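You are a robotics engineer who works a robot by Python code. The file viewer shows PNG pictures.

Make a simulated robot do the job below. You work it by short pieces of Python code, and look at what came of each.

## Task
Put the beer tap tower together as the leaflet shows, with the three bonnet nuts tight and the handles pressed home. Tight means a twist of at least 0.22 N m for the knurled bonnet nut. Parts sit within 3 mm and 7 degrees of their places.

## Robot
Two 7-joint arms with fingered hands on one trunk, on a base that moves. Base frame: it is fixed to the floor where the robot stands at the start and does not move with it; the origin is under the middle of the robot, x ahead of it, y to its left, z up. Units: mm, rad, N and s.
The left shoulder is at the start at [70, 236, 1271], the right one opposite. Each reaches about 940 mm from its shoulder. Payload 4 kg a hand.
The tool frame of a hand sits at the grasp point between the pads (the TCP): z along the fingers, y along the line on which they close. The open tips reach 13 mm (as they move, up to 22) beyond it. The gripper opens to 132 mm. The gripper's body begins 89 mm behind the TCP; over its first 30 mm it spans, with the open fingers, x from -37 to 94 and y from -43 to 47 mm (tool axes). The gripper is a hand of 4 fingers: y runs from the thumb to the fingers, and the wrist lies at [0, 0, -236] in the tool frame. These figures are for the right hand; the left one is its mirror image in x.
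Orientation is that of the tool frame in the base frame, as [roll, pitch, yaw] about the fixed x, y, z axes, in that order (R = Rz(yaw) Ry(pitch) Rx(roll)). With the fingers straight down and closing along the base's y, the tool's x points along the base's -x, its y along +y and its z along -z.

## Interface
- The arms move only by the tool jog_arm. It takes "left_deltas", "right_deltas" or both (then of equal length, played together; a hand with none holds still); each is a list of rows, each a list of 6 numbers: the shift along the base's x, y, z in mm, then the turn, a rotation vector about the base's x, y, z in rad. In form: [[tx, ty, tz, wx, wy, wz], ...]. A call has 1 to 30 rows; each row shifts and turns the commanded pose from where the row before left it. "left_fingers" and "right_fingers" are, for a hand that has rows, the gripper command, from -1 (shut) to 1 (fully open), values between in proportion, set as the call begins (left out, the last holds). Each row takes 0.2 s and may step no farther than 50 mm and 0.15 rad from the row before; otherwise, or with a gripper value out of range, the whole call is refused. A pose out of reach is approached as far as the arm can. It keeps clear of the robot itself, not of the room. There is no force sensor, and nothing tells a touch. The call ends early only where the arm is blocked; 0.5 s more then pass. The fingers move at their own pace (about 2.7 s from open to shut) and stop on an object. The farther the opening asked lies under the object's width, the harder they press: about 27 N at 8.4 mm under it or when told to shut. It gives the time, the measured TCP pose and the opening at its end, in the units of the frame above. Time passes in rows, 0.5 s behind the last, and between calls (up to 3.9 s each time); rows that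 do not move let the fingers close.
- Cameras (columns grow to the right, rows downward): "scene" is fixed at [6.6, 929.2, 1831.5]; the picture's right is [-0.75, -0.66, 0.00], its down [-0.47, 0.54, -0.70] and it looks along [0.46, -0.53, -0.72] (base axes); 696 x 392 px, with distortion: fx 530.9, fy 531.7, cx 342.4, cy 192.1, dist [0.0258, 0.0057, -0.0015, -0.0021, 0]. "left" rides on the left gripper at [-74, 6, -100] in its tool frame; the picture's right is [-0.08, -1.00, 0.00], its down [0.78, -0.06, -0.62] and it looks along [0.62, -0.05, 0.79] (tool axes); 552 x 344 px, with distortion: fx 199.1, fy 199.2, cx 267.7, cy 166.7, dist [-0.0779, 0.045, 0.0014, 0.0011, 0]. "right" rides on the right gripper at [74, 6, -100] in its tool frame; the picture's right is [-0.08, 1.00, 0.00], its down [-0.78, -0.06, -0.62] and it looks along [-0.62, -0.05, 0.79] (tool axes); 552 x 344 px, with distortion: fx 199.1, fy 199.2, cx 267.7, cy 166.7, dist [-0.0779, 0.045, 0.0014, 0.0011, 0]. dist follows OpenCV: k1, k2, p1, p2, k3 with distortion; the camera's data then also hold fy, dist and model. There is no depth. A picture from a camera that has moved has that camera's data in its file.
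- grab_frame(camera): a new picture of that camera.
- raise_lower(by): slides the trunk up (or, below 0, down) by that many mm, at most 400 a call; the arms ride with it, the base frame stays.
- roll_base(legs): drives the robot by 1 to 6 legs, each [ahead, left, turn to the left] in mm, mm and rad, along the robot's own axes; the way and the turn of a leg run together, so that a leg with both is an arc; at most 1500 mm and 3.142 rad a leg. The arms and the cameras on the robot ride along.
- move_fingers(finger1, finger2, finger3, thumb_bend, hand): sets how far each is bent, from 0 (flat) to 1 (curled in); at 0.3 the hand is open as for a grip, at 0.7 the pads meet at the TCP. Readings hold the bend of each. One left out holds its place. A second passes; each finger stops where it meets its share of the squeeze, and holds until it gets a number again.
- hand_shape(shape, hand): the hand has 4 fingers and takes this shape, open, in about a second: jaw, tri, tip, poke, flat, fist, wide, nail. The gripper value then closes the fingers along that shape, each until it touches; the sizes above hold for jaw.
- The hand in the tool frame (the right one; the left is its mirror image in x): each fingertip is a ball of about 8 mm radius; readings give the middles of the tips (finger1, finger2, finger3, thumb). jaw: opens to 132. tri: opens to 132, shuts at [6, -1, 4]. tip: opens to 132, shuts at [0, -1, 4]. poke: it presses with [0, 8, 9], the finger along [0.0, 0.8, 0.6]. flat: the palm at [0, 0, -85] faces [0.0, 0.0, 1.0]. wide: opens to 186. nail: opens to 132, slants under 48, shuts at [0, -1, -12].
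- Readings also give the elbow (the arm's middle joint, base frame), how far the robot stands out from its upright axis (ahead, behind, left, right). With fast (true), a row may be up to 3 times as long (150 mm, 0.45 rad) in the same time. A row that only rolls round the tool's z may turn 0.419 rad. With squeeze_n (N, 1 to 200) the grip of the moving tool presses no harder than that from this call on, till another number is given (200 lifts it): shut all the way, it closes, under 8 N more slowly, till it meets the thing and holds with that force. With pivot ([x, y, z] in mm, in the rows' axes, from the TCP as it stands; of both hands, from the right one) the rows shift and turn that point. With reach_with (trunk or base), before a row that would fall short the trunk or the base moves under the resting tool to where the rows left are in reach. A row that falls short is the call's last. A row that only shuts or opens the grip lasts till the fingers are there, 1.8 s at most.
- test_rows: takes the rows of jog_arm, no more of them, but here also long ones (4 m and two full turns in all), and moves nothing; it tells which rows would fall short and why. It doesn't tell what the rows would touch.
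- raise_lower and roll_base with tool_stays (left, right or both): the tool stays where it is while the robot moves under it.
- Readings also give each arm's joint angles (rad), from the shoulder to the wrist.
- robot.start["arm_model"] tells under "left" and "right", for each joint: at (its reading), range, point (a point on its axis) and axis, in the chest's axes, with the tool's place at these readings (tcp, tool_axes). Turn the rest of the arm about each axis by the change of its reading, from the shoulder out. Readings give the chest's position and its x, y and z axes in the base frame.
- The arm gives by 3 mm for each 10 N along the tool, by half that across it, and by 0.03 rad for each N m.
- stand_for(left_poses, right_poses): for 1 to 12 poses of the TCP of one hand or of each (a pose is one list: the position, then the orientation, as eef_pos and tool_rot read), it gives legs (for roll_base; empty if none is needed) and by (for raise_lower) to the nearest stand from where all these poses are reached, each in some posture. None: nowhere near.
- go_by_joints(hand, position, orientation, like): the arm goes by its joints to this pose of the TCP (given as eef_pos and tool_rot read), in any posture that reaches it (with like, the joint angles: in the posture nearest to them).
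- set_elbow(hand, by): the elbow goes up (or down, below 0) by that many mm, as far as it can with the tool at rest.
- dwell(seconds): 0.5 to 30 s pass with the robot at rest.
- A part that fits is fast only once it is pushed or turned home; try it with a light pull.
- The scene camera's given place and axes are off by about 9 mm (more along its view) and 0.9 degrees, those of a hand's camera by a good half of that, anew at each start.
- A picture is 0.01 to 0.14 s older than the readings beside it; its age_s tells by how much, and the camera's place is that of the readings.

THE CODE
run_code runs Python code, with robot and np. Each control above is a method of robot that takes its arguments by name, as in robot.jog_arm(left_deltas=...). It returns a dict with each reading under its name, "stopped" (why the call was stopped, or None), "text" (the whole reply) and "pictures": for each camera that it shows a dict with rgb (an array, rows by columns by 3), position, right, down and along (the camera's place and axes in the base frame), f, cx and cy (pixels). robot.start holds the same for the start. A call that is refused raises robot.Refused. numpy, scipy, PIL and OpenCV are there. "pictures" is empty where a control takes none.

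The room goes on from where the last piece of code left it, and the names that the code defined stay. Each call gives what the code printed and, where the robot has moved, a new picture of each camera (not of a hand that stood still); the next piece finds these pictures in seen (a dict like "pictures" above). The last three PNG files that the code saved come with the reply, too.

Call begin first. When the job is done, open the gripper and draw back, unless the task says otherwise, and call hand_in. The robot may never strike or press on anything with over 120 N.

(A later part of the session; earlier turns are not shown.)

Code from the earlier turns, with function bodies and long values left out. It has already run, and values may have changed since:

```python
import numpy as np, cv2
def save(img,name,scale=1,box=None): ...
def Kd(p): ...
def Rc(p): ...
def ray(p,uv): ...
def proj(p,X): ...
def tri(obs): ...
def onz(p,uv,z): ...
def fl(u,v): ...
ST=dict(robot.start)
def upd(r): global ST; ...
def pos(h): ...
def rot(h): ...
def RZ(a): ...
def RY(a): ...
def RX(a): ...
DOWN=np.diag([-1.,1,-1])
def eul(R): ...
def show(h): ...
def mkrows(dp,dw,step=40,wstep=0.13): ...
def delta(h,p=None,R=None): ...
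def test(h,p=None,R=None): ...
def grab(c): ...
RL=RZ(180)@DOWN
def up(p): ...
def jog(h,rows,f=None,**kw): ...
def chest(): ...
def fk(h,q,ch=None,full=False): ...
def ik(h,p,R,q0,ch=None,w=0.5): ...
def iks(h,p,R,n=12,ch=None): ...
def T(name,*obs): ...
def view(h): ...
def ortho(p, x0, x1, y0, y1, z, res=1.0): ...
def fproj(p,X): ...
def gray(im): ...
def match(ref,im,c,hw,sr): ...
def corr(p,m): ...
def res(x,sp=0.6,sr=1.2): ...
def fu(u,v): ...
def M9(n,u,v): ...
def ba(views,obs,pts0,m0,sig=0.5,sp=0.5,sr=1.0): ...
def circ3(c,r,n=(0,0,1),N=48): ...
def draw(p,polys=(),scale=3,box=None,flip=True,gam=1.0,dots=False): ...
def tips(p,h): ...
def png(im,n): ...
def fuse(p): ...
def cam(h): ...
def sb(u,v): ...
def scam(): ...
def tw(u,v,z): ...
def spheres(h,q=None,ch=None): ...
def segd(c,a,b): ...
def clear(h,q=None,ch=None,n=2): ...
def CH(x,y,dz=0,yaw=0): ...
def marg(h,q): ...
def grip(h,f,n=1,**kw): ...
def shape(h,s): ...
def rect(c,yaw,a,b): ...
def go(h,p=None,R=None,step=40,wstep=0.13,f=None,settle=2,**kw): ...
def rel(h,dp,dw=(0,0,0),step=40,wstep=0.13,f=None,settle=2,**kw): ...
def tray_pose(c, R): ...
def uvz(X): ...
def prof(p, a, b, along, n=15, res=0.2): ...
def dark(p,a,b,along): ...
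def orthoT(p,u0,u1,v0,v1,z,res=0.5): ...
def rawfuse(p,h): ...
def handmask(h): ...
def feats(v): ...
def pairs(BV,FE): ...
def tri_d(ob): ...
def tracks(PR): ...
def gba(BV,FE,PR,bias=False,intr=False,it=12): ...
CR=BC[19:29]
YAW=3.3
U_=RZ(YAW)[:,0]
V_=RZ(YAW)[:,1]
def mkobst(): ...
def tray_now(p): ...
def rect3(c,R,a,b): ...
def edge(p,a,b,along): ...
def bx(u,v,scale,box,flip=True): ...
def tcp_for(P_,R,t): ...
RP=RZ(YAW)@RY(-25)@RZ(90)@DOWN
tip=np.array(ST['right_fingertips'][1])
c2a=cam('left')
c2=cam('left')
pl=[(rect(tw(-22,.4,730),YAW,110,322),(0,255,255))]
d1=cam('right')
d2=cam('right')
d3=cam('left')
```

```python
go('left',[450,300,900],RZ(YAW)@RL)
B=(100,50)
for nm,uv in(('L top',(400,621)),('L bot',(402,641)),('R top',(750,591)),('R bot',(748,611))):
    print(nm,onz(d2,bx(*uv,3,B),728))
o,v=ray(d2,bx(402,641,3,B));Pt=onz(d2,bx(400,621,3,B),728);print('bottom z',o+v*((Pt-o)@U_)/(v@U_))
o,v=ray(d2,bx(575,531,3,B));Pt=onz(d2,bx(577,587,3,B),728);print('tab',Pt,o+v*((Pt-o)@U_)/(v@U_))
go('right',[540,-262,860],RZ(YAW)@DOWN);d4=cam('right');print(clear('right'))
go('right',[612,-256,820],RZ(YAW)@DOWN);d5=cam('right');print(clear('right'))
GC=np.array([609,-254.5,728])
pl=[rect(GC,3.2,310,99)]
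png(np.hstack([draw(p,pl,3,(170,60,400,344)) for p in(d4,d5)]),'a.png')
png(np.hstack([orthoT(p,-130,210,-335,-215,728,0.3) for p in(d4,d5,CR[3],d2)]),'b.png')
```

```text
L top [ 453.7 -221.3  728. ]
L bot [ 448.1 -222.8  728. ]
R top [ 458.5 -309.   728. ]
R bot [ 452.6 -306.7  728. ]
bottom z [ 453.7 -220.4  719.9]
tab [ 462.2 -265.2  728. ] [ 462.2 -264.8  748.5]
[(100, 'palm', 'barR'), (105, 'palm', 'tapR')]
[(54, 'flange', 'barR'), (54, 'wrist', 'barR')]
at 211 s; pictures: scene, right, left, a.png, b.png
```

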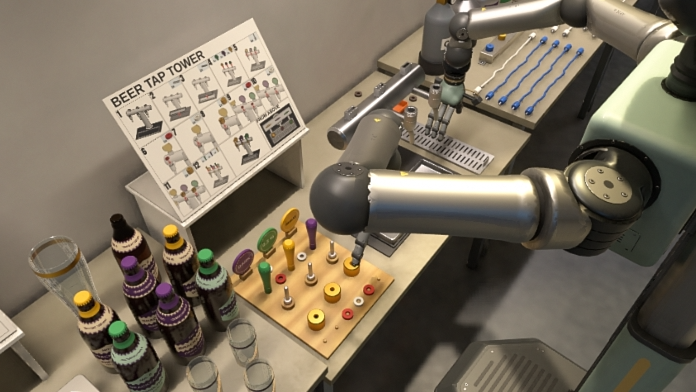

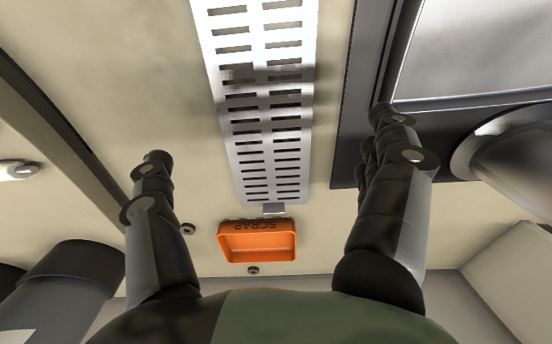

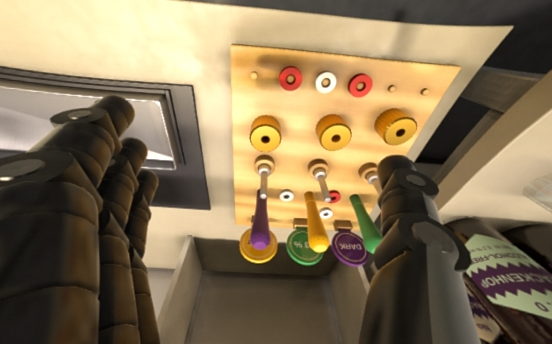

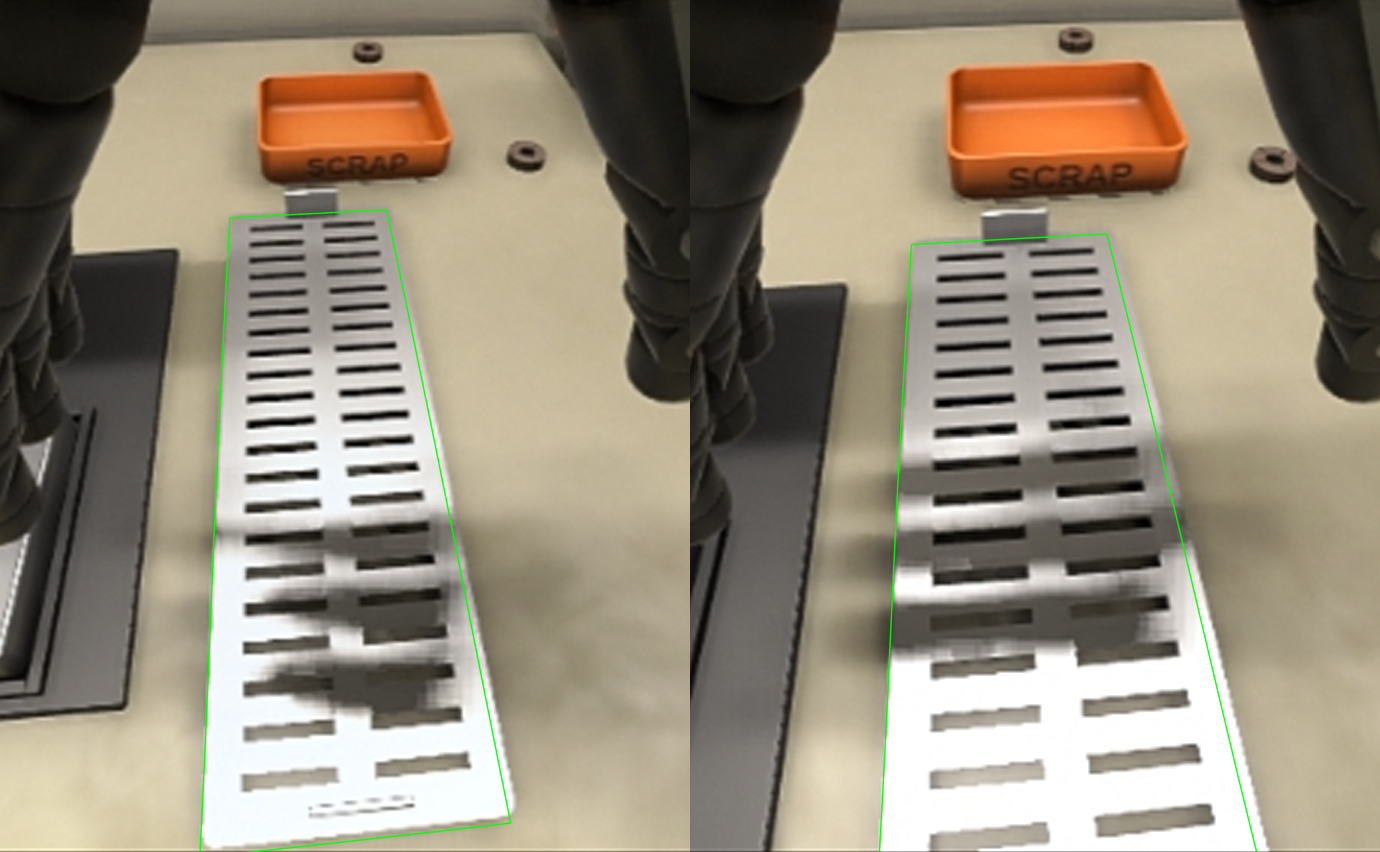

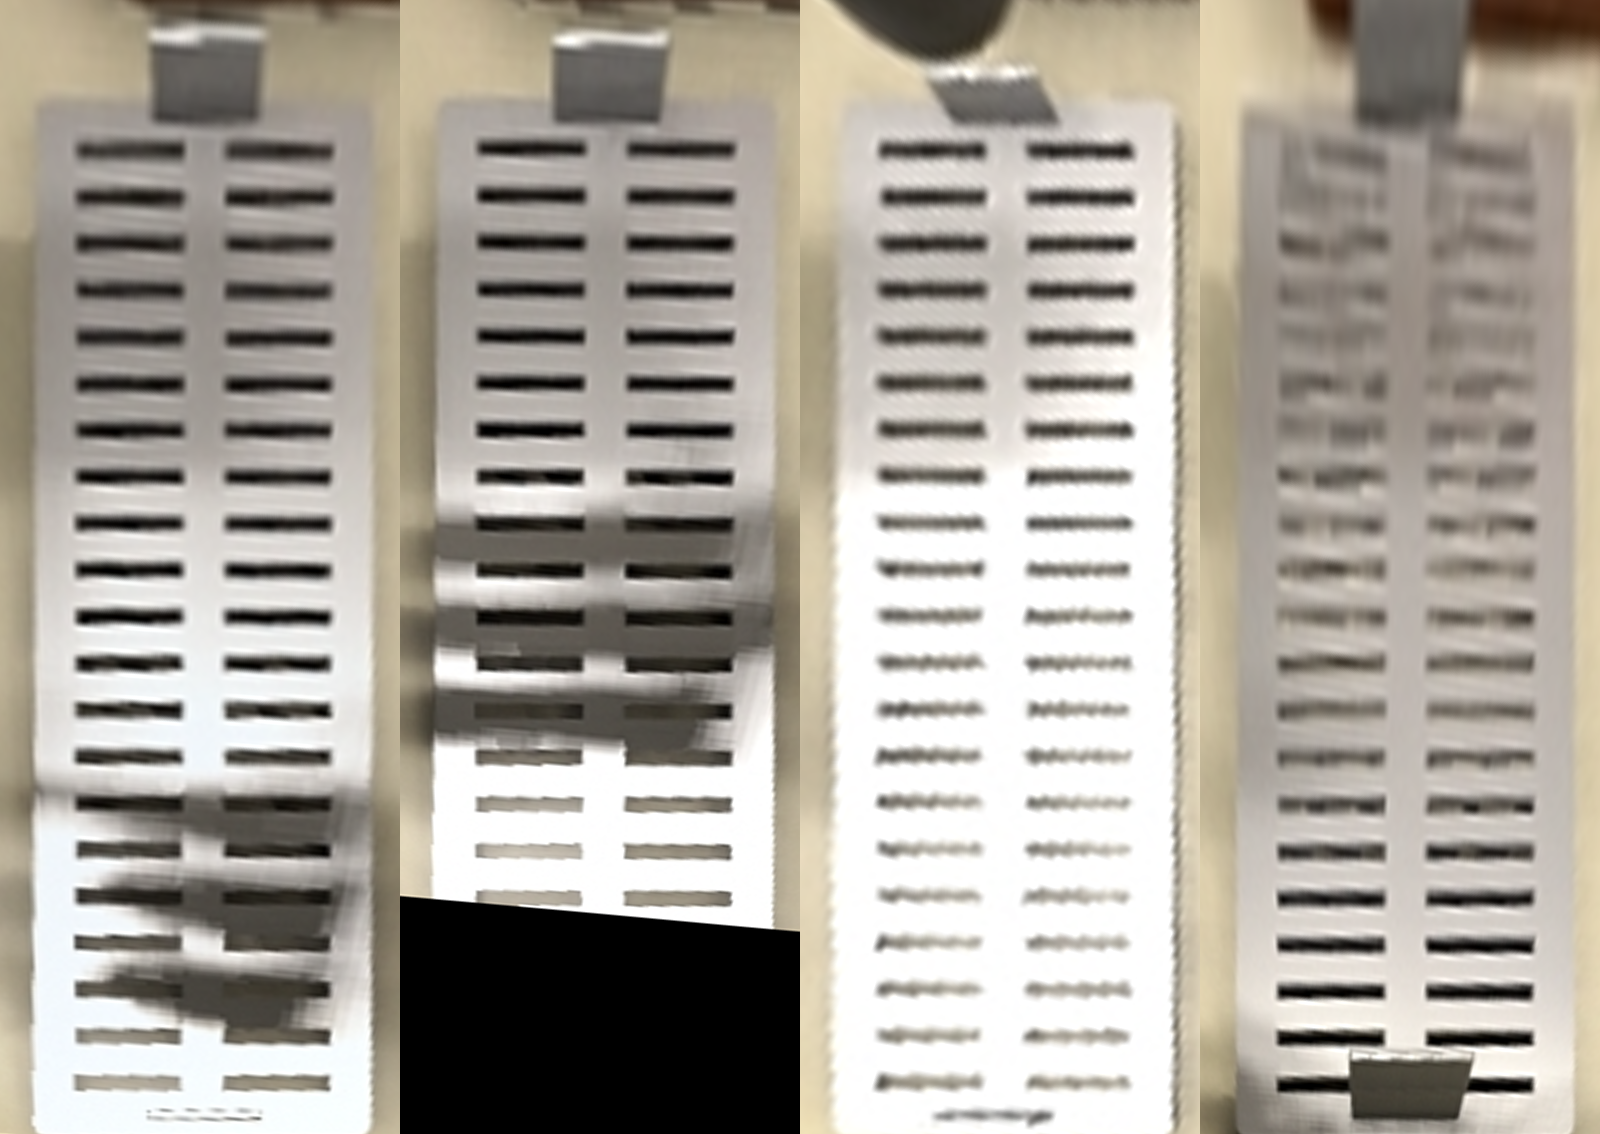

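```python
GC=tw(24.9,-276.2,728);RGr=RZ(3.15)@DOWN
go('right',GC+[0,0,35]+V_*.5,RGr,step=20,f=0.8);print(clear('right'))
e1=cam('right')
png(draw(e1,[rect(GC,3.15,310,101)],2,(100,60,450,344)),'a.png');show('right')
```

```text
[(50, 'wrist', 'barR'), (61, 'fore', 'barR')]
right pos [ 613.6 -256.5  761.9] rot [-179.8    0.1 -176.9] gap 117.6 q [1.37, 0.595, -1.873, 1.056, -1.126, 0.047, 0.436] elb [365.9, -338.9, 1200.4] t 212.9
at 213 s; pictures: scene, right, a.png
```

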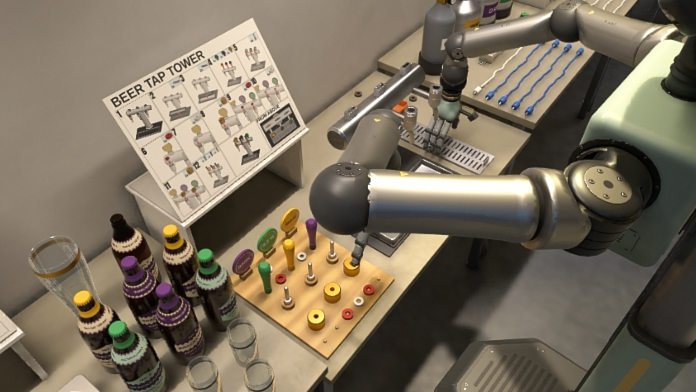

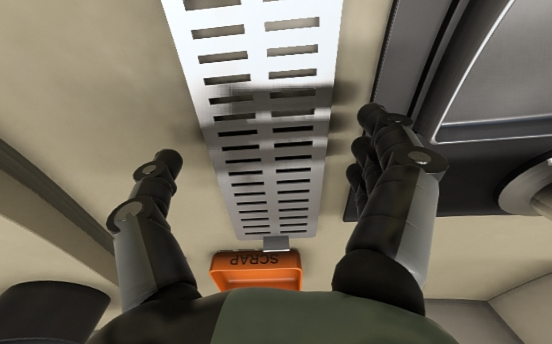

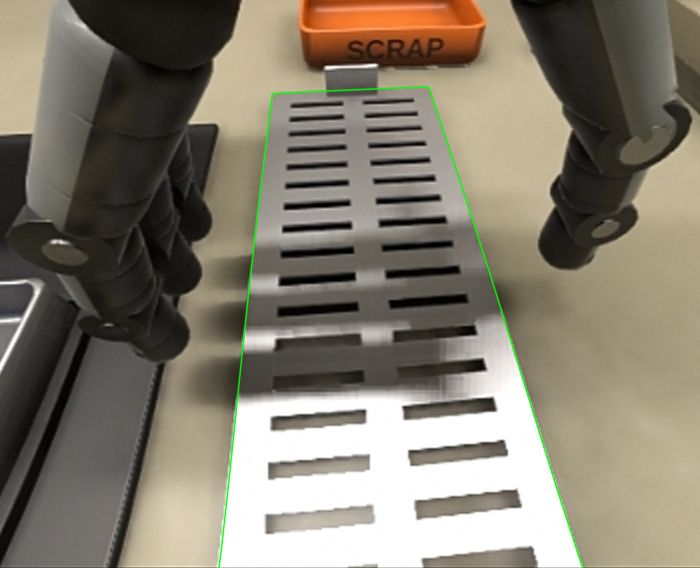

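```python
RGr=RZ(3.15)@RX(0.6)@DOWN
go('right',np.r_[GC[:2],738]+V_*.5,RGr,step=8);show('right')
go('right',np.r_[GC[:2],733]+V_*.5,RGr,step=2);show('right')
grip('right',-1,4,squeeze_n=27);show('right');print(ST['right_fingertips'])
e1=cam('right')
GR_T=(e1['tR'].T@(GC-e1['tp']),e1['tR'].T@RZ(3.15))
rel('right',[0,0,15],step=3);show('right')
e2=cam('right')
def held(p,TT): return p['tp']+p['tR']@TT[0],p['tR']@TT[1]
png(np.hstack([draw(p,[rect3(*held(p,GR_T),310,101)],2,(100,40,450,344)) for p in(e1,e2)]),'a.png');print(GR_T[0])
```

```text
right pos [ 611.6 -255.7  737.5] rot [ 179.2   -0.2 -176.4] gap 117.6 q [1.325, 0.571, -1.878, 0.993, -1.082, 0.068, 0.398] elb [368.9, -333.9, 1180.6] t 214.0
right pos [ 611.9 -256.5  732.6] rot [ 179.4   -0.2 -176.9] gap 117.6 q [1.314, 0.562, -1.878, 0.974, -1.077, 0.07, 0.4] elb [366.9, -328.9, 1178.5] t 215.1
right pos [ 611.6 -255.3  734.6] rot [ 179.5   -0.2 -176.9] gap 92.8 q [1.316, 0.562, -1.878, 0.976, -1.079, 0.068, 0.401] elb [366.9, -328.9, 1178.5] t 217.0
[[22.8, 53.7, 5.2], [-0.5, 53.8, 5.6], [-22.9, 53.2, 5.1], [0.7, -58.6, 4.6]]
right pos [ 611.5 -255.1  748.9] rot [ 179.1    0.1 -176.9] gap 80.0 q [1.339, 0.588, -1.862, 1.026, -1.101, 0.056, 0.415] elb [363.7, -337.1, 1188.4] t 218.5
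[-0.2 -0.1  6. ]
at 219 s; pictures: scene, right, a.png
```

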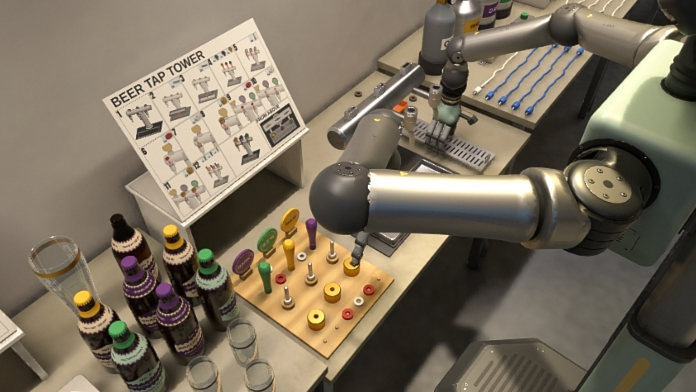

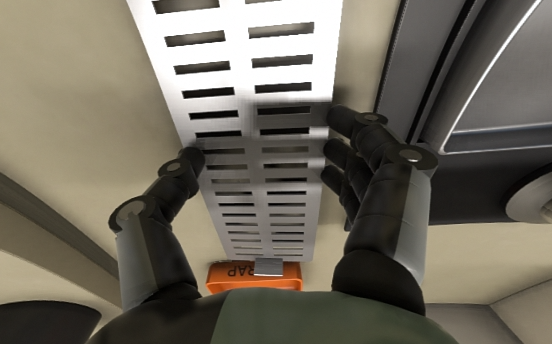

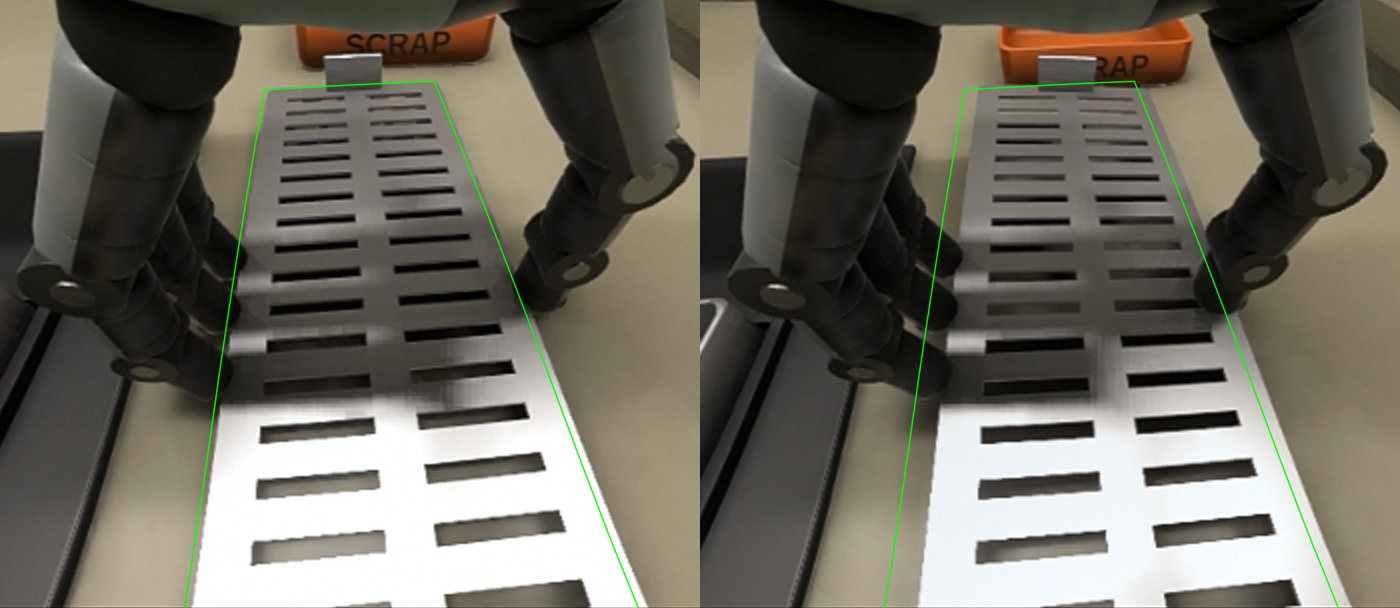

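```python
print(ST['right_fingertips'])
sc=scam()
rel('right',[0,0,-12],step=2);show('right')
grip('right',0.85,4);show('right')
rel('right',[0,0,30],step=10)
e3=cam('right')
png(np.hstack([orthoT(p,-130,210,-345,-205,728,0.4) for p in(d5,e3)]),'a.png')
png(draw(sc,scale=6,box=(390,90,510,190),flip=False),'b.png')
```

```text
[[22.8, 47.5, 5.8], [0.1, 48.3, 5.3], [-23.4, 47.9, 4.9], [0.5, -51.1, 3.5]]
right pos [ 611.6 -257.   738.6] rot [ 179.9    0.1 -176.9] gap 79.6 q [1.323, 0.572, -1.869, 0.997, -1.089, 0.052, 0.408] elb [369.7, -329.7, 1179.4] t 220.2
right pos [ 611.7 -257.   736.8] rot [ 179.2    0.  -176.9] gap 121.9 q [1.318, 0.574, -1.868, 0.991, -1.08, 0.061, 0.4] elb [366.0, -331.6, 1179.9] t 222.6
at 224 s; pictures: scene, right, a.png, b.png
```

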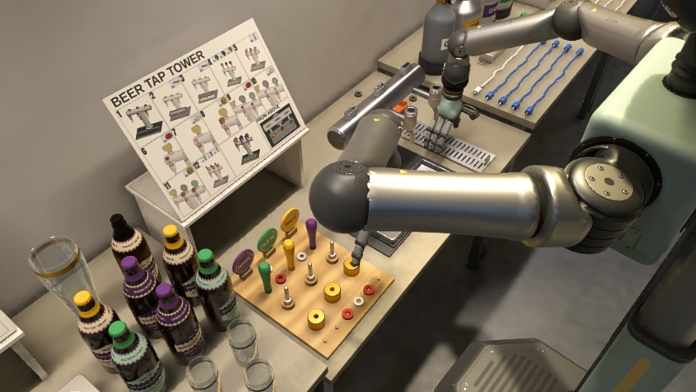

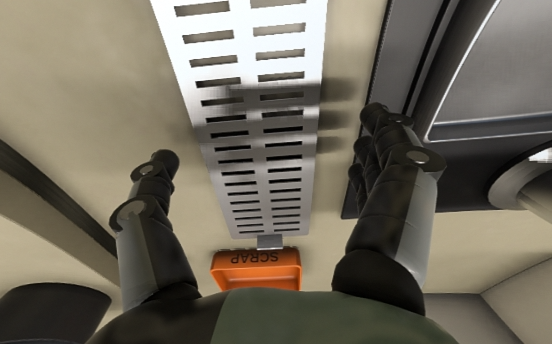

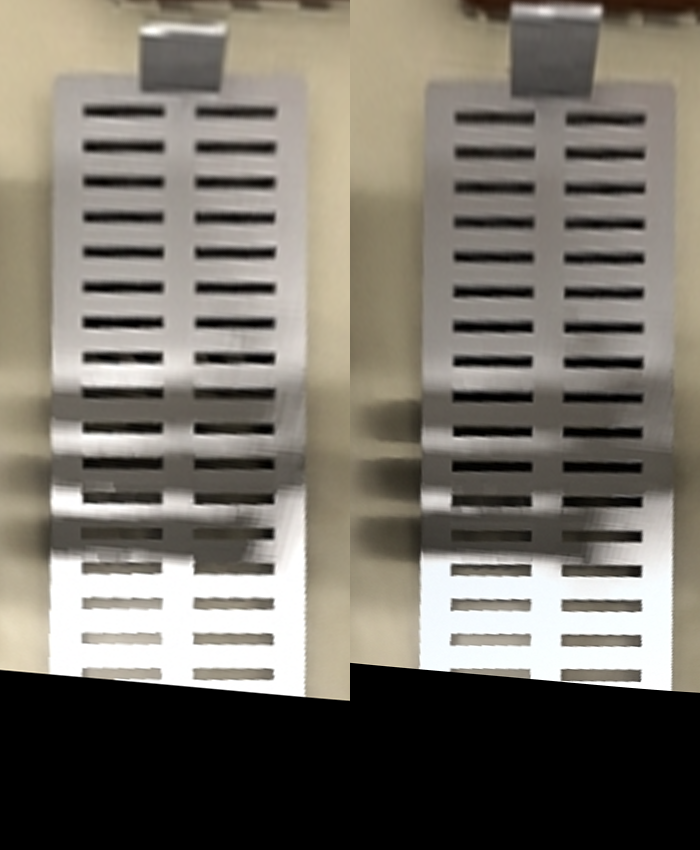

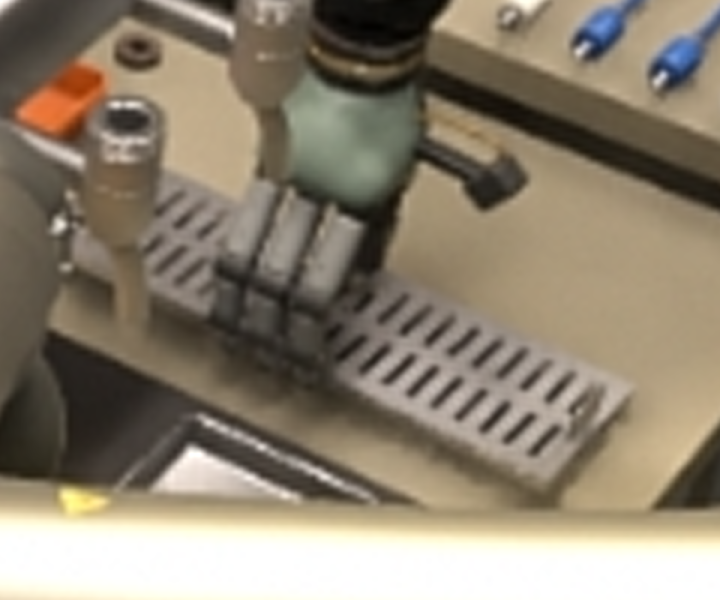

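```python
GC=tw(24,-284,728);RGr=RZ(2.8)@RX(1.0)@DOWN
go('right',np.r_[GC[:2],740]+V_*.5,RGr,step=8,f=0.7);show('right')
rel('right',[0,0,733-pos('right')[2]],step=2);show('right')
rel('right',[0,0,-2],step=2);show('right')
rel('right',[0,0,-1.5],step=2);show('right');print(ST['right_fingertips'])
```

```text
right pos [ 612.7 -263.2  740.1] rot [ 179.2   -0.2 -177.4] gap 108.4 q [1.316, 0.572, -1.874, 0.967, -1.079, 0.077, 0.393] elb [368.5, -333.5, 1183.5] t 225.2
right pos [ 612.  -263.5  733.4] rot [ 179.5   -0.1 -177.4] gap 111.4 q [1.304, 0.56, -1.878, 0.946, -1.068, 0.077, 0.386] elb [367.5, -328.7, 1182.7] t 226.7
right pos [ 612.3 -263.6  733. ] rot [ 179.7   -0.1 -177.4] gap 112.0 q [1.302, 0.557, -1.88, 0.942, -1.068, 0.073, 0.387] elb [367.0, -327.7, 1181.9] t 227.4
right pos [ 613.  -263.5  733.2] rot [ 179.7    0.2 -177.3] gap 111.6 q [1.302, 0.559, -1.878, 0.946, -1.065, 0.072, 0.387] elb [365.3, -330.0, 1182.1] t 228.1
[[22.7, 63.7, 5.0], [-0.2, 63.5, 4.9], [-22.8, 64.7, 5.0], [0.0, -66.1, 2.8]]
at 228 s; pictures: scene, right
```

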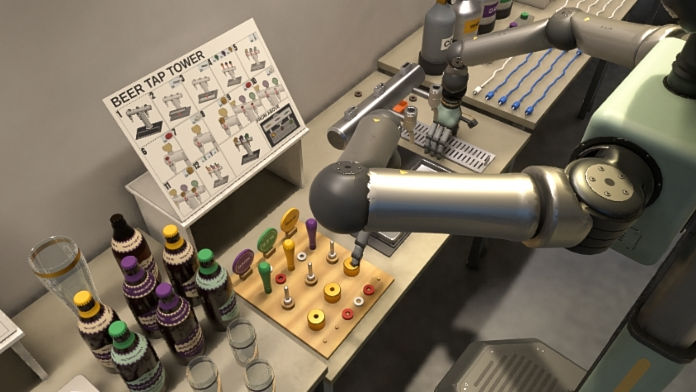

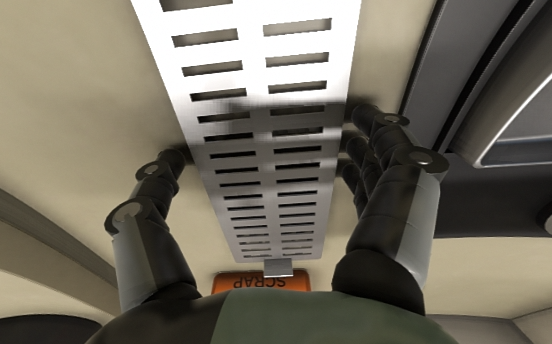

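```python
rel('right',[0,0,2],step=2)
grip('right',-1,4,squeeze_n=10);show('right');print(ST['right_fingertips'])
e1=cam('right')
GR_T=(e1['tR'].T@(GC-e1['tp']),e1['tR'].T@RZ(2.8))
rel('right',[0,0,15],step=3);show('right');print(ST['right_fingertips'])
upd(robot.dwell(seconds=3));show('right')
e2=cam('right')
png(np.hstack([draw(p,[rect3(*held(p,GR_T),310,101)],2,(100,40,450,344)) for p in(e1,e2)]),'a.png');print(GR_T[0])
```

```text
right pos [ 613.3 -263.   733.4] rot [ 179.     0.1 -177.3] gap 93.8 q [1.302, 0.562, -1.876, 0.946, -1.063, 0.079, 0.382] elb [366.3, -326.2, 1180.5] t 230.1
[[22.8, 53.3, 4.9], [0.2, 53.9, 4.8], [-23.0, 53.8, 4.6], [0.0, -61.9, 2.4]]
right pos [ 613.4 -262.3  746.4] rot [ 178.9   -0.1 -177.4] gap 55.8 q [1.323, 0.585, -1.864, 0.986, -1.089, 0.072, 0.394] elb [367.0, -334.7, 1188.8] t 232.0
[[22.7, 34.8, 5.6], [0.3, 35.6, 4.1], [-23.2, 35.2, 5.0], [0.6, -38.1, 2.8]]
right pos [ 613.3 -262.3  746.3] rot [ 178.9   -0.1 -177.4] gap 0.0 q [1.323, 0.585, -1.864, 0.986, -1.089, 0.072, 0.394] elb [367.0, -334.7, 1188.8] t 235.2
[ 2.2 -1.4  5.2]
at 235 s; pictures: scene, right, a.png
```

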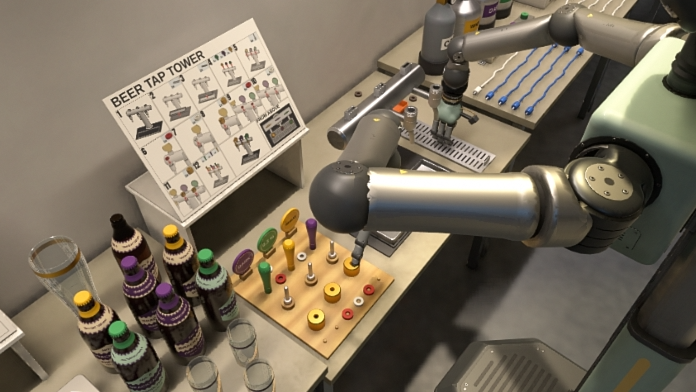

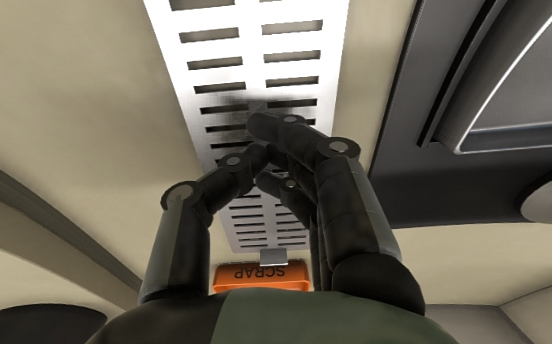

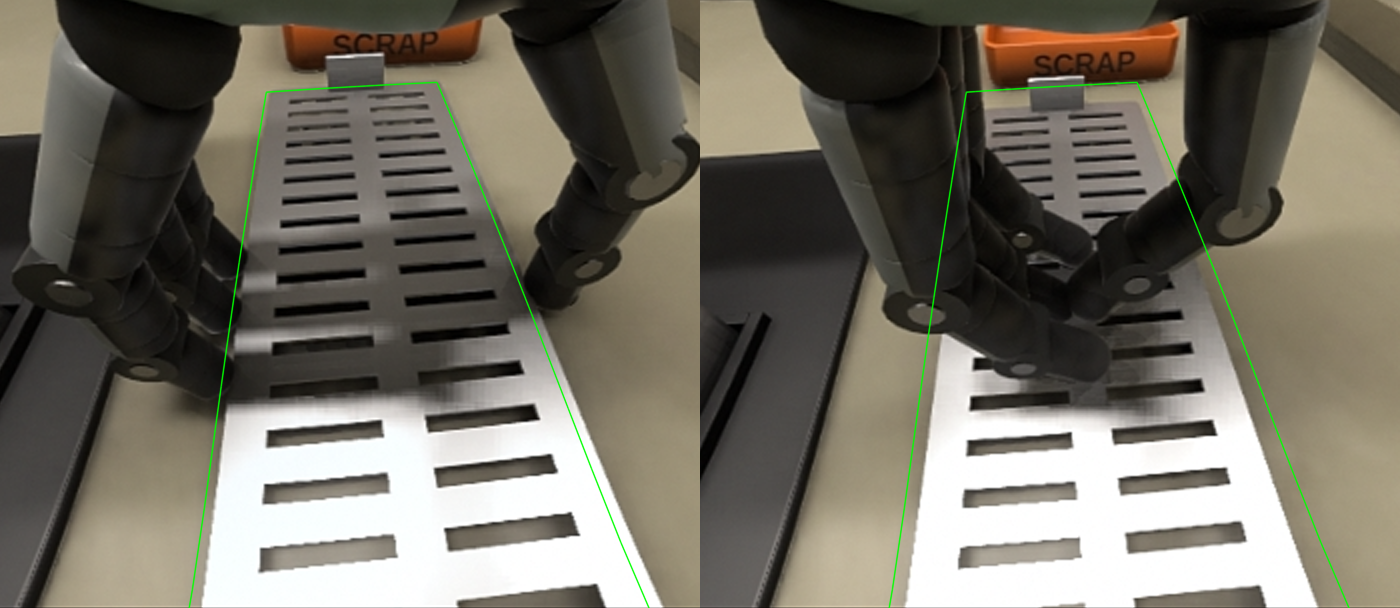

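```python
rel('right',[0,0,40],step=20,f=-0.6,squeeze_n=200)
go('right',[545,-275,870],RZ(3)@DOWN);e3=cam('right')
png(orthoT(e3,-135,210,-355,-215,728,0.4),'a.png')
TILT=18
def handR(h,yaw): return RZ(yaw)@RY(-TILT)@(DOWN if h=='right' else RL)
TIPP=np.array([0,-0.5,4.2])
def gposes(c,yaw):  # c: centre of the plate's top; yaw 3.3 = seated
    out={}
    for h,s_ in(('left',1),('right',-1)):
        R=handR(h,yaw);out[h]=(np.array(c)+RZ(yaw)@[0,s_*149.5,13.5]-R@TIPP,R)
    return out
GC=tw(24,-288,728)
path=[(GC,93),(GC+[0,0,50],93),([560,-290,780],60),([480,-260,780],25),([450,-230,780],3.3)]
qq={'left':np.array([1.6,0.3,-2.1,1.5,-1.1,0.1,2.]),'right':np.array([1.5,.6,-2.1,1.3,-1,.1,-.5])}
for b in[(100,-260,0),(100,-260,-100),(120,-330,-100),(60,-300,-100),(140,-200,-100),(60,-330,-100,20)]:
    print(b)
    for c,yaw in path[0:1]+path[2:]:
        o=[];S_={}
        for h in('left','right'):
            q,e=ik(h,*gposes(c,yaw)[h],qq[h],CH(*b),w=.3);o.append((round(e),marg(h,q)[0].item(),marg(h,q)[1],clear(h,q,CH(*b),1)[0][0]));S_[h]=spheres(h,q,CH(*b))
        print('   ',yaw,o,'arms',round(min(np.linalg.norm(a[1]-b_[1])-a[2]-b_[2] for a in S_['left'] for b_ in S_['right'])))
```

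```text
(100, -260, 0)
    93 [(53, 0.02, 5, 62), (0, 0.28, 3, 109)] arms 20
    60 [(24, 0.02, 7, 105), (0, 0.53, 5, 188)] arms 180
    25 [(0, 0.21, 3, 130), (0, 0.43, 5, 247)] arms 180
    3.3 [(0, 0.17, 4, 111), (0, 0.23, 5, 260)] arms 197
(100, -260, -100)
    93 [(86, 0.02, 5, 53), (0, 0.45, 2, 123)] arms 12
    60 [(43, 0.02, 5, 100), (0, 0.46, 5, 188)] arms 175
    25 [(10, 0.02, 5, 102), (0, 0.25, 4, 247)] arms 183
    3.3 [(23, 0.02, 4, 77), (0, 0.03, 4, 261)] arms 174
(120, -330, -100)
    93 [(99, 0.02, 5, 21), (0, 0.33, 2, 126)] arms 34
    60 [(48, 0.02, 5, 89), (0, 0.47, 5, 188)] arms 177
    25 [(47, 0.02, 5, 76), (0, 0.27, 4, 247)] arms 147
    3.3 [(43, 0.02, 5, 80), (0, 0.11, 4, 261)] arms 208
(60, -300, -100)
    93 [(64, 0.02, 5, 70), (0, 0.02, 3, 108)] arms -30
    60 [(16, 0.02, 7, 127), (0, 0.46, 5, 188)] arms 186
    25 [(0, 0.02, 4, 133), (0, 0.35, 5, 247)] arms 197
    3.3 [(0, 0.02, 4, 111), (0, 0.2, 4, 261)] arms 201
(140, -200, -100)
    93 [(101, 0.02, 7, 30), (0, 0.45, 5, 134)] arms 39
    60 [(66, 0.02, 5, 86), (0, 0.44, 5, 188)] arms 156
    25 [(9, 0.02, 7, 104), (0, 0.1, 4, 247)] arms 195
    3.3 [(28, 0.02, 4, 75), (40, 0.02, 4, 231)] arms 143
(60, -330, -100, 20)
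    93 [(13, 0.02, 2, 139), (0, 0.46, 5, 134)] arms 85
    60 [(0, 0.19, 2, 158), (0, 0.42, 5, 188)] arms 190
    25 [(0, 0.25, 4, 133), (0, 0.17, 4, 247)] arms 206
    3.3 [(0, 0.28, 4, 111), (5, 0.02, 5, 257)] arms 194
at 238 s; pictures: scene, right, a.png
```

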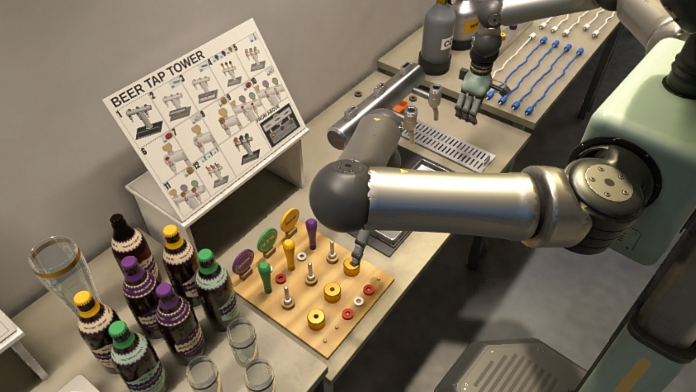

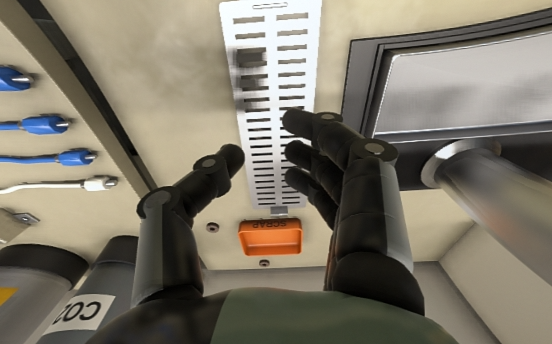

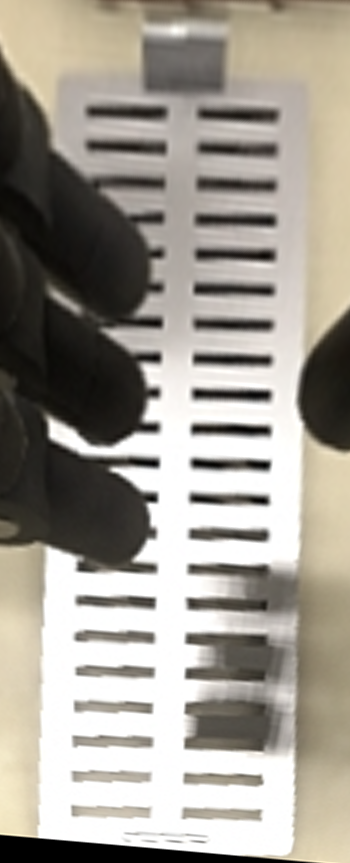

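```python
def handR(h,yaw): return RZ(yaw)@(RY(-16)@DOWN if h=='right' else RX(-13)@RL)
print(handR('left',0)[:,2])
GC=tw(24.7,-284.8,728)
path=[(GC,91.85),(GC+[0,0,50],91.85),([560,-290,780],60),([490,-260,780],25),([460,-230,780],3.3)]
def evalp(b,path):
    print(b)
    for c,yaw in path:
        o=[];S_={}
        for h in('left','right'):
            q,e=ik(h,*gposes(c,yaw)[h],qq[h],CH(*b),w=.3);o.append((round(e),marg(h,q)[0].item(),marg(h,q)[1],clear(h,q,CH(*b),1)[0][0]));S_[h]=spheres(h,q,CH(*b))
        print('   ',yaw,o,'arms',round(min(np.linalg.norm(a[1]-b_[1])-a[2]-b_[2] for a in S_['left'] for b_ in S_['right'])))
for b in[(100,-260,0),(100,-300,-30),(80,-330,0,10),(110,-280,30)]: evalp(b,path[0:1]+path[2:])
for b in[(50,0,0),(100,0,0)]: evalp(b,[([460,12,780],3.3),(tw(-22,0,775),3.3),(tw(-22,0,745),3.3)])
```

```text
[ 0.  -0.2 -1. ]
(100, -260, 0)
    91.85 [(25, 0.02, 7, 60), (0, 0.25, 3, 100)] arms 117
    60 [(0, 0.16, 7, 96), (0, 0.49, 5, 183)] arms 231
    25 [(0, 0.23, 4, 98), (0, 0.42, 5, 237)] arms 231
    3.3 [(0, 0.33, 4, 62), (0, 0.24, 5, 255)] arms 231
(100, -300, -30)
    91.85 [(36, 0.02, 7, 59), (0, 0.2, 2, 101)] arms 130
    60 [(0, 0.16, 7, 104), (0, 0.47, 5, 183)] arms 231
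    25 [(0, 0.14, 4, 98), (0, 0.39, 5, 237)] arms 231
    3.3 [(0, 0.27, 4, 68), (0, 0.28, 4, 255)] arms 231
(80, -330, 0, 10)
    91.85 [(0, 0.02, 7, 98), (0, 0.33, 3, 105)] arms 121
    60 [(0, 0.35, 5, 127), (0, 0.54, 5, 183)] arms 231
    25 [(0, 0.37, 4, 98), (0, 0.4, 5, 237)] arms 231
    3.3 [(0, 0.45, 5, 72), (0, 0.27, 5, 250)] arms 231
(110, -280, 30)
    91.85 [(9, 0.02, 5, 67), (0, 0.06, 3, 102)] arms 109
    60 [(0, 0.3, 5, 90), (0, 0.55, 5, 183)] arms 231
    25 [(0, 0.27, 4, 97), (0, 0.43, 5, 237)] arms 231
    3.3 [(0, 0.37, 4, 60), (0, 0.26, 5, 254)] arms 231
(50, 0, 0)
    3.3 [(0, 0.46, 5, 62), (0, 0.33, 5, 85)] arms 231
    3.3 [(0, 0.56, 3, 10), (0, 0.37, 5, 5)] arms 231
    3.3 [(0, 0.58, 5, 22), (0, 0.4, 5, 19)] arms 231
(100, 0, 0)
    3.3 [(0, 0.33, 4, 62), (0, 0.25, 5, 85)] arms 231
    3.3 [(0, 0.46, 5, 10), (0, 0.35, 5, 5)] arms 231
    3.3 [(0, 0.56, 5, 22), (0, 0.38, 5, 19)] arms 231
at 238 s; pictures: none, as the robot has not moved
```

```python
def handR(h,yaw): return RZ(yaw)@(RY(-20)@DOWN if h=='right' else RY(-3)@RX(-14)@RL)
for b in[(70,-340,0,20),(60,-380,0,25)]: evalp(b,path[0:1]+path[2:])
evalp((50,0,0),[([460,12,780],3.3),(tw(-22,0,775),3.3),(tw(-22,0,745),3.3)])
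show('left');show('right');print(ST['robot x, y, heading'],ST['trunk travel left (down, up)'])
```

```text
(70, -340, 0, 20)
    91.85 [(0, 0.12, 7, 127), (0, 0.57, 5, 141)] arms 176
    60 [(0, 0.35, 5, 141), (0, 0.57, 5, 192)] arms 233
    25 [(0, 0.47, 5, 105), (0, 0.36, 4, 246)] arms 233
    3.3 [(0, 0.48, 3, 79), (0, 0.2, 5, 247)] arms 233
(60, -380, 0, 25)
    91.85 [(0, 0.22, 5, 143), (0, 0.63, 5, 141)] arms 193
    60 [(0, 0.38, 5, 141), (0, 0.57, 5, 192)] arms 233
    25 [(0, 0.5, 5, 105), (0, 0.38, 4, 246)] arms 233
    3.3 [(0, 0.47, 3, 79), (0, 0.2, 5, 249)] arms 233
(50, 0, 0)
    3.3 [(0, 0.43, 4, 70), (0, 0.33, 5, 92)] arms 233
    3.3 [(0, 0.58, 5, 14), (0, 0.39, 5, 14)] arms 233
    3.3 [(0, 0.62, 3, 26), (0, 0.42, 5, 27)] arms 233
left pos [452.  301.1 899. ] rot [-179.8   -0.1    3.6] gap 132.1 q [1.758, 0.831, -2.009, 2.073, -1.25, -0.037, 1.279] elb [328.8, 539.8, 1306.9] t 237.6
right pos [ 546.7 -276.3  868.6] rot [-179.9    0.  -176.9] gap 26.3 q [1.578, 0.885, -1.862, 1.566, -1.285, 0.003, 0.618] elb [311.7, -417.9, 1266.1] t 237.6
[3.6, 68.0, -0.012] [-750.0, 190.0]
at 238 s; pictures: none, as the robot has not moved
```

```python
go('left',[440,300,1100],RL);go('right',[480,-270,1050],DOWN)
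def roll_to(x,y,hd=0):
    cx,cy,ch=ST['robot x, y, heading'];d=RZ(-np.degrees(ch))@[x-cx,y-cy,0];legs=[]
    if np.linalg.norm(d)>3: legs.append([float(d[0]),float(d[1]),0])
    if abs(np.radians(hd)-ch)>.02: legs.append([0,0,float(np.radians(hd)-ch)])
    r=upd(robot.roll_base(legs=legs));print('base',ST['robot x, y, heading']);return r
roll_to(60,-380,25);show('left');show('right')
shape('left','tip');shape('right','tip')
G0=gposes(GC,91.85)
test('left',G0['left'][0]+[0,0,150],G0['left'][1]);test('right',G0['right'][0]+[0,-40,150],G0['right'][1])
```

```text
base [61.9, -377.6, 0.459]
left pos [ 348.    21.4 1103. ] rot [180.    0.2  26.6] gap 132.1 q [2.428, 0.787, -2.154, 2.189, -1.295, 0.508, 1.304] elb [87.0, 156.0, 1460.1] t 245.8
right pos [ 643.5 -464.8 1049.6] rot [ 179.9    0.1 -153.1] gap 26.3 q [2.281, 0.97, -2.215, 1.965, -1.393, 0.335, 0.89] elb [511.2, -721.9, 1400.0] t 245.8
left hand would fall short: row 1 (row 1: joint 5, 7 at its end (1 is at the shoulder); short by 6.0 mm and 0.017 rad; another posture of the arm reaches the last pose; with reach_with the robot looks for a place from which the rows are in reach)
left fingertips at the last pose, as now bent (base frame): [[560.0, -292.0, 929.0], [535.0, -269.0, 907.0], [558.0, -246.0, 932.0], [389.0, -272.0, 872.0]]
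every row is in reach
right fingertips at the last pose, as now bent (base frame): [[661.0, -329.0, 896.0], [688.0, -302.0, 890.0], [661.0, -286.0, 912.0], [834.0, -298.0, 891.0]]
at 248 s; pictures: scene, right, left
```

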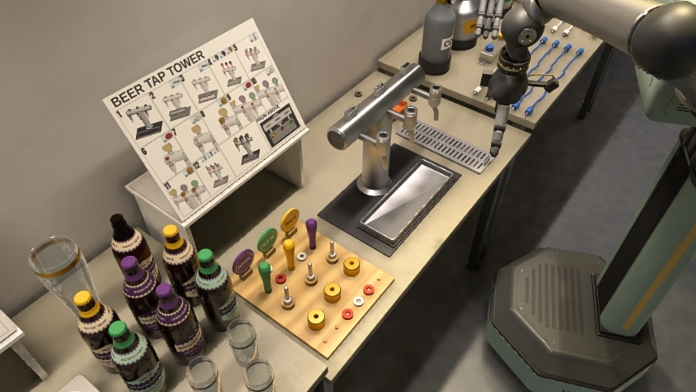

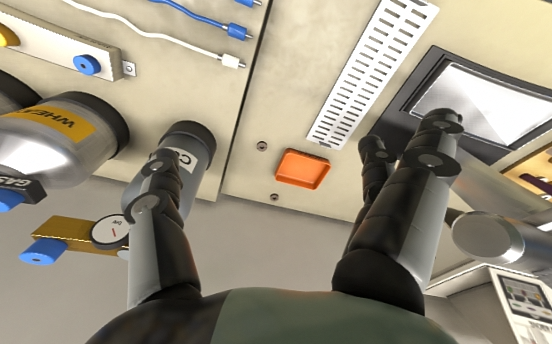

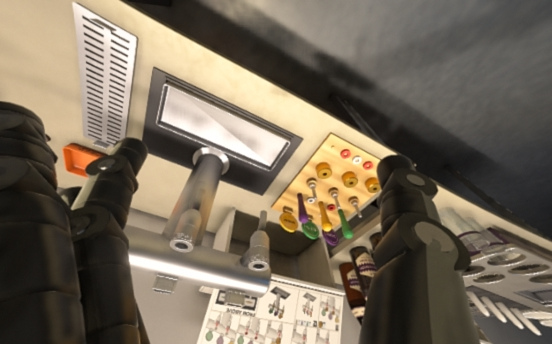

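```python
go('right',G0['right'][0]+[-30,-60,200],G0['right'][1],f=-0.6)
go('right',G0['right'][0]+[0,0,40],G0['right'][1],step=25);show('right');print(clear('right'))
go('left',[410,-150,900],RZ(60)@RL,f=-0.6);print(clear('left'))
go('left',G0['left'][0]+[-10,0,90],G0['left'][1],step=25)
go('left',G0['left'][0]+[0,0,40],G0['left'][1],step=25);show('left');print(clear('left'))
f1=cam('left');f2=cam('right')
def grate_lines(c,R):
    out=[rect3(c,R,101,310)]
    for s_ in(1,-1):
        k=np.array([[-16,0],[-16,20],[16,20],[16,0],[-16,0]]);out.append((np.array([c+R@[a,s_*149.5,b] for a,b in k]),(255,0,0)))
    return out
png(np.hstack([draw(p,grate_lines(GC,RZ(91.85)),3,(130,100,430,344),gam=.8) for p in(f1,f2)]),'a.png')
```

```text
right pos [ 761.9 -261.5  783.9] rot [179.9  19.9 -87.9] gap 27.5 q [1.484, 0.494, -2.143, 1.063, -0.654, 0.365, -0.398] elb [576.6, -542.5, 1225.1] t 252.9
[(129, 'palm', 'barR'), (135, 'flange', 'barR')]
[(114, 'palm', 'tapR'), (120, 'palm', 'spoutR')]
left pos [ 460.5 -269.5  783.6] rot [166.1  -3.   91.7] gap 25.6 q [1.354, -0.047, -1.955, 1.712, -1.22, -0.518, 2.885] elb [344.2, -24.0, 1187.8] t 258.2
[(161, 'fore', 'tapR'), (172, 'palm', 'spoutR')]
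at 258 s; pictures: scene, right, left, a.png
```

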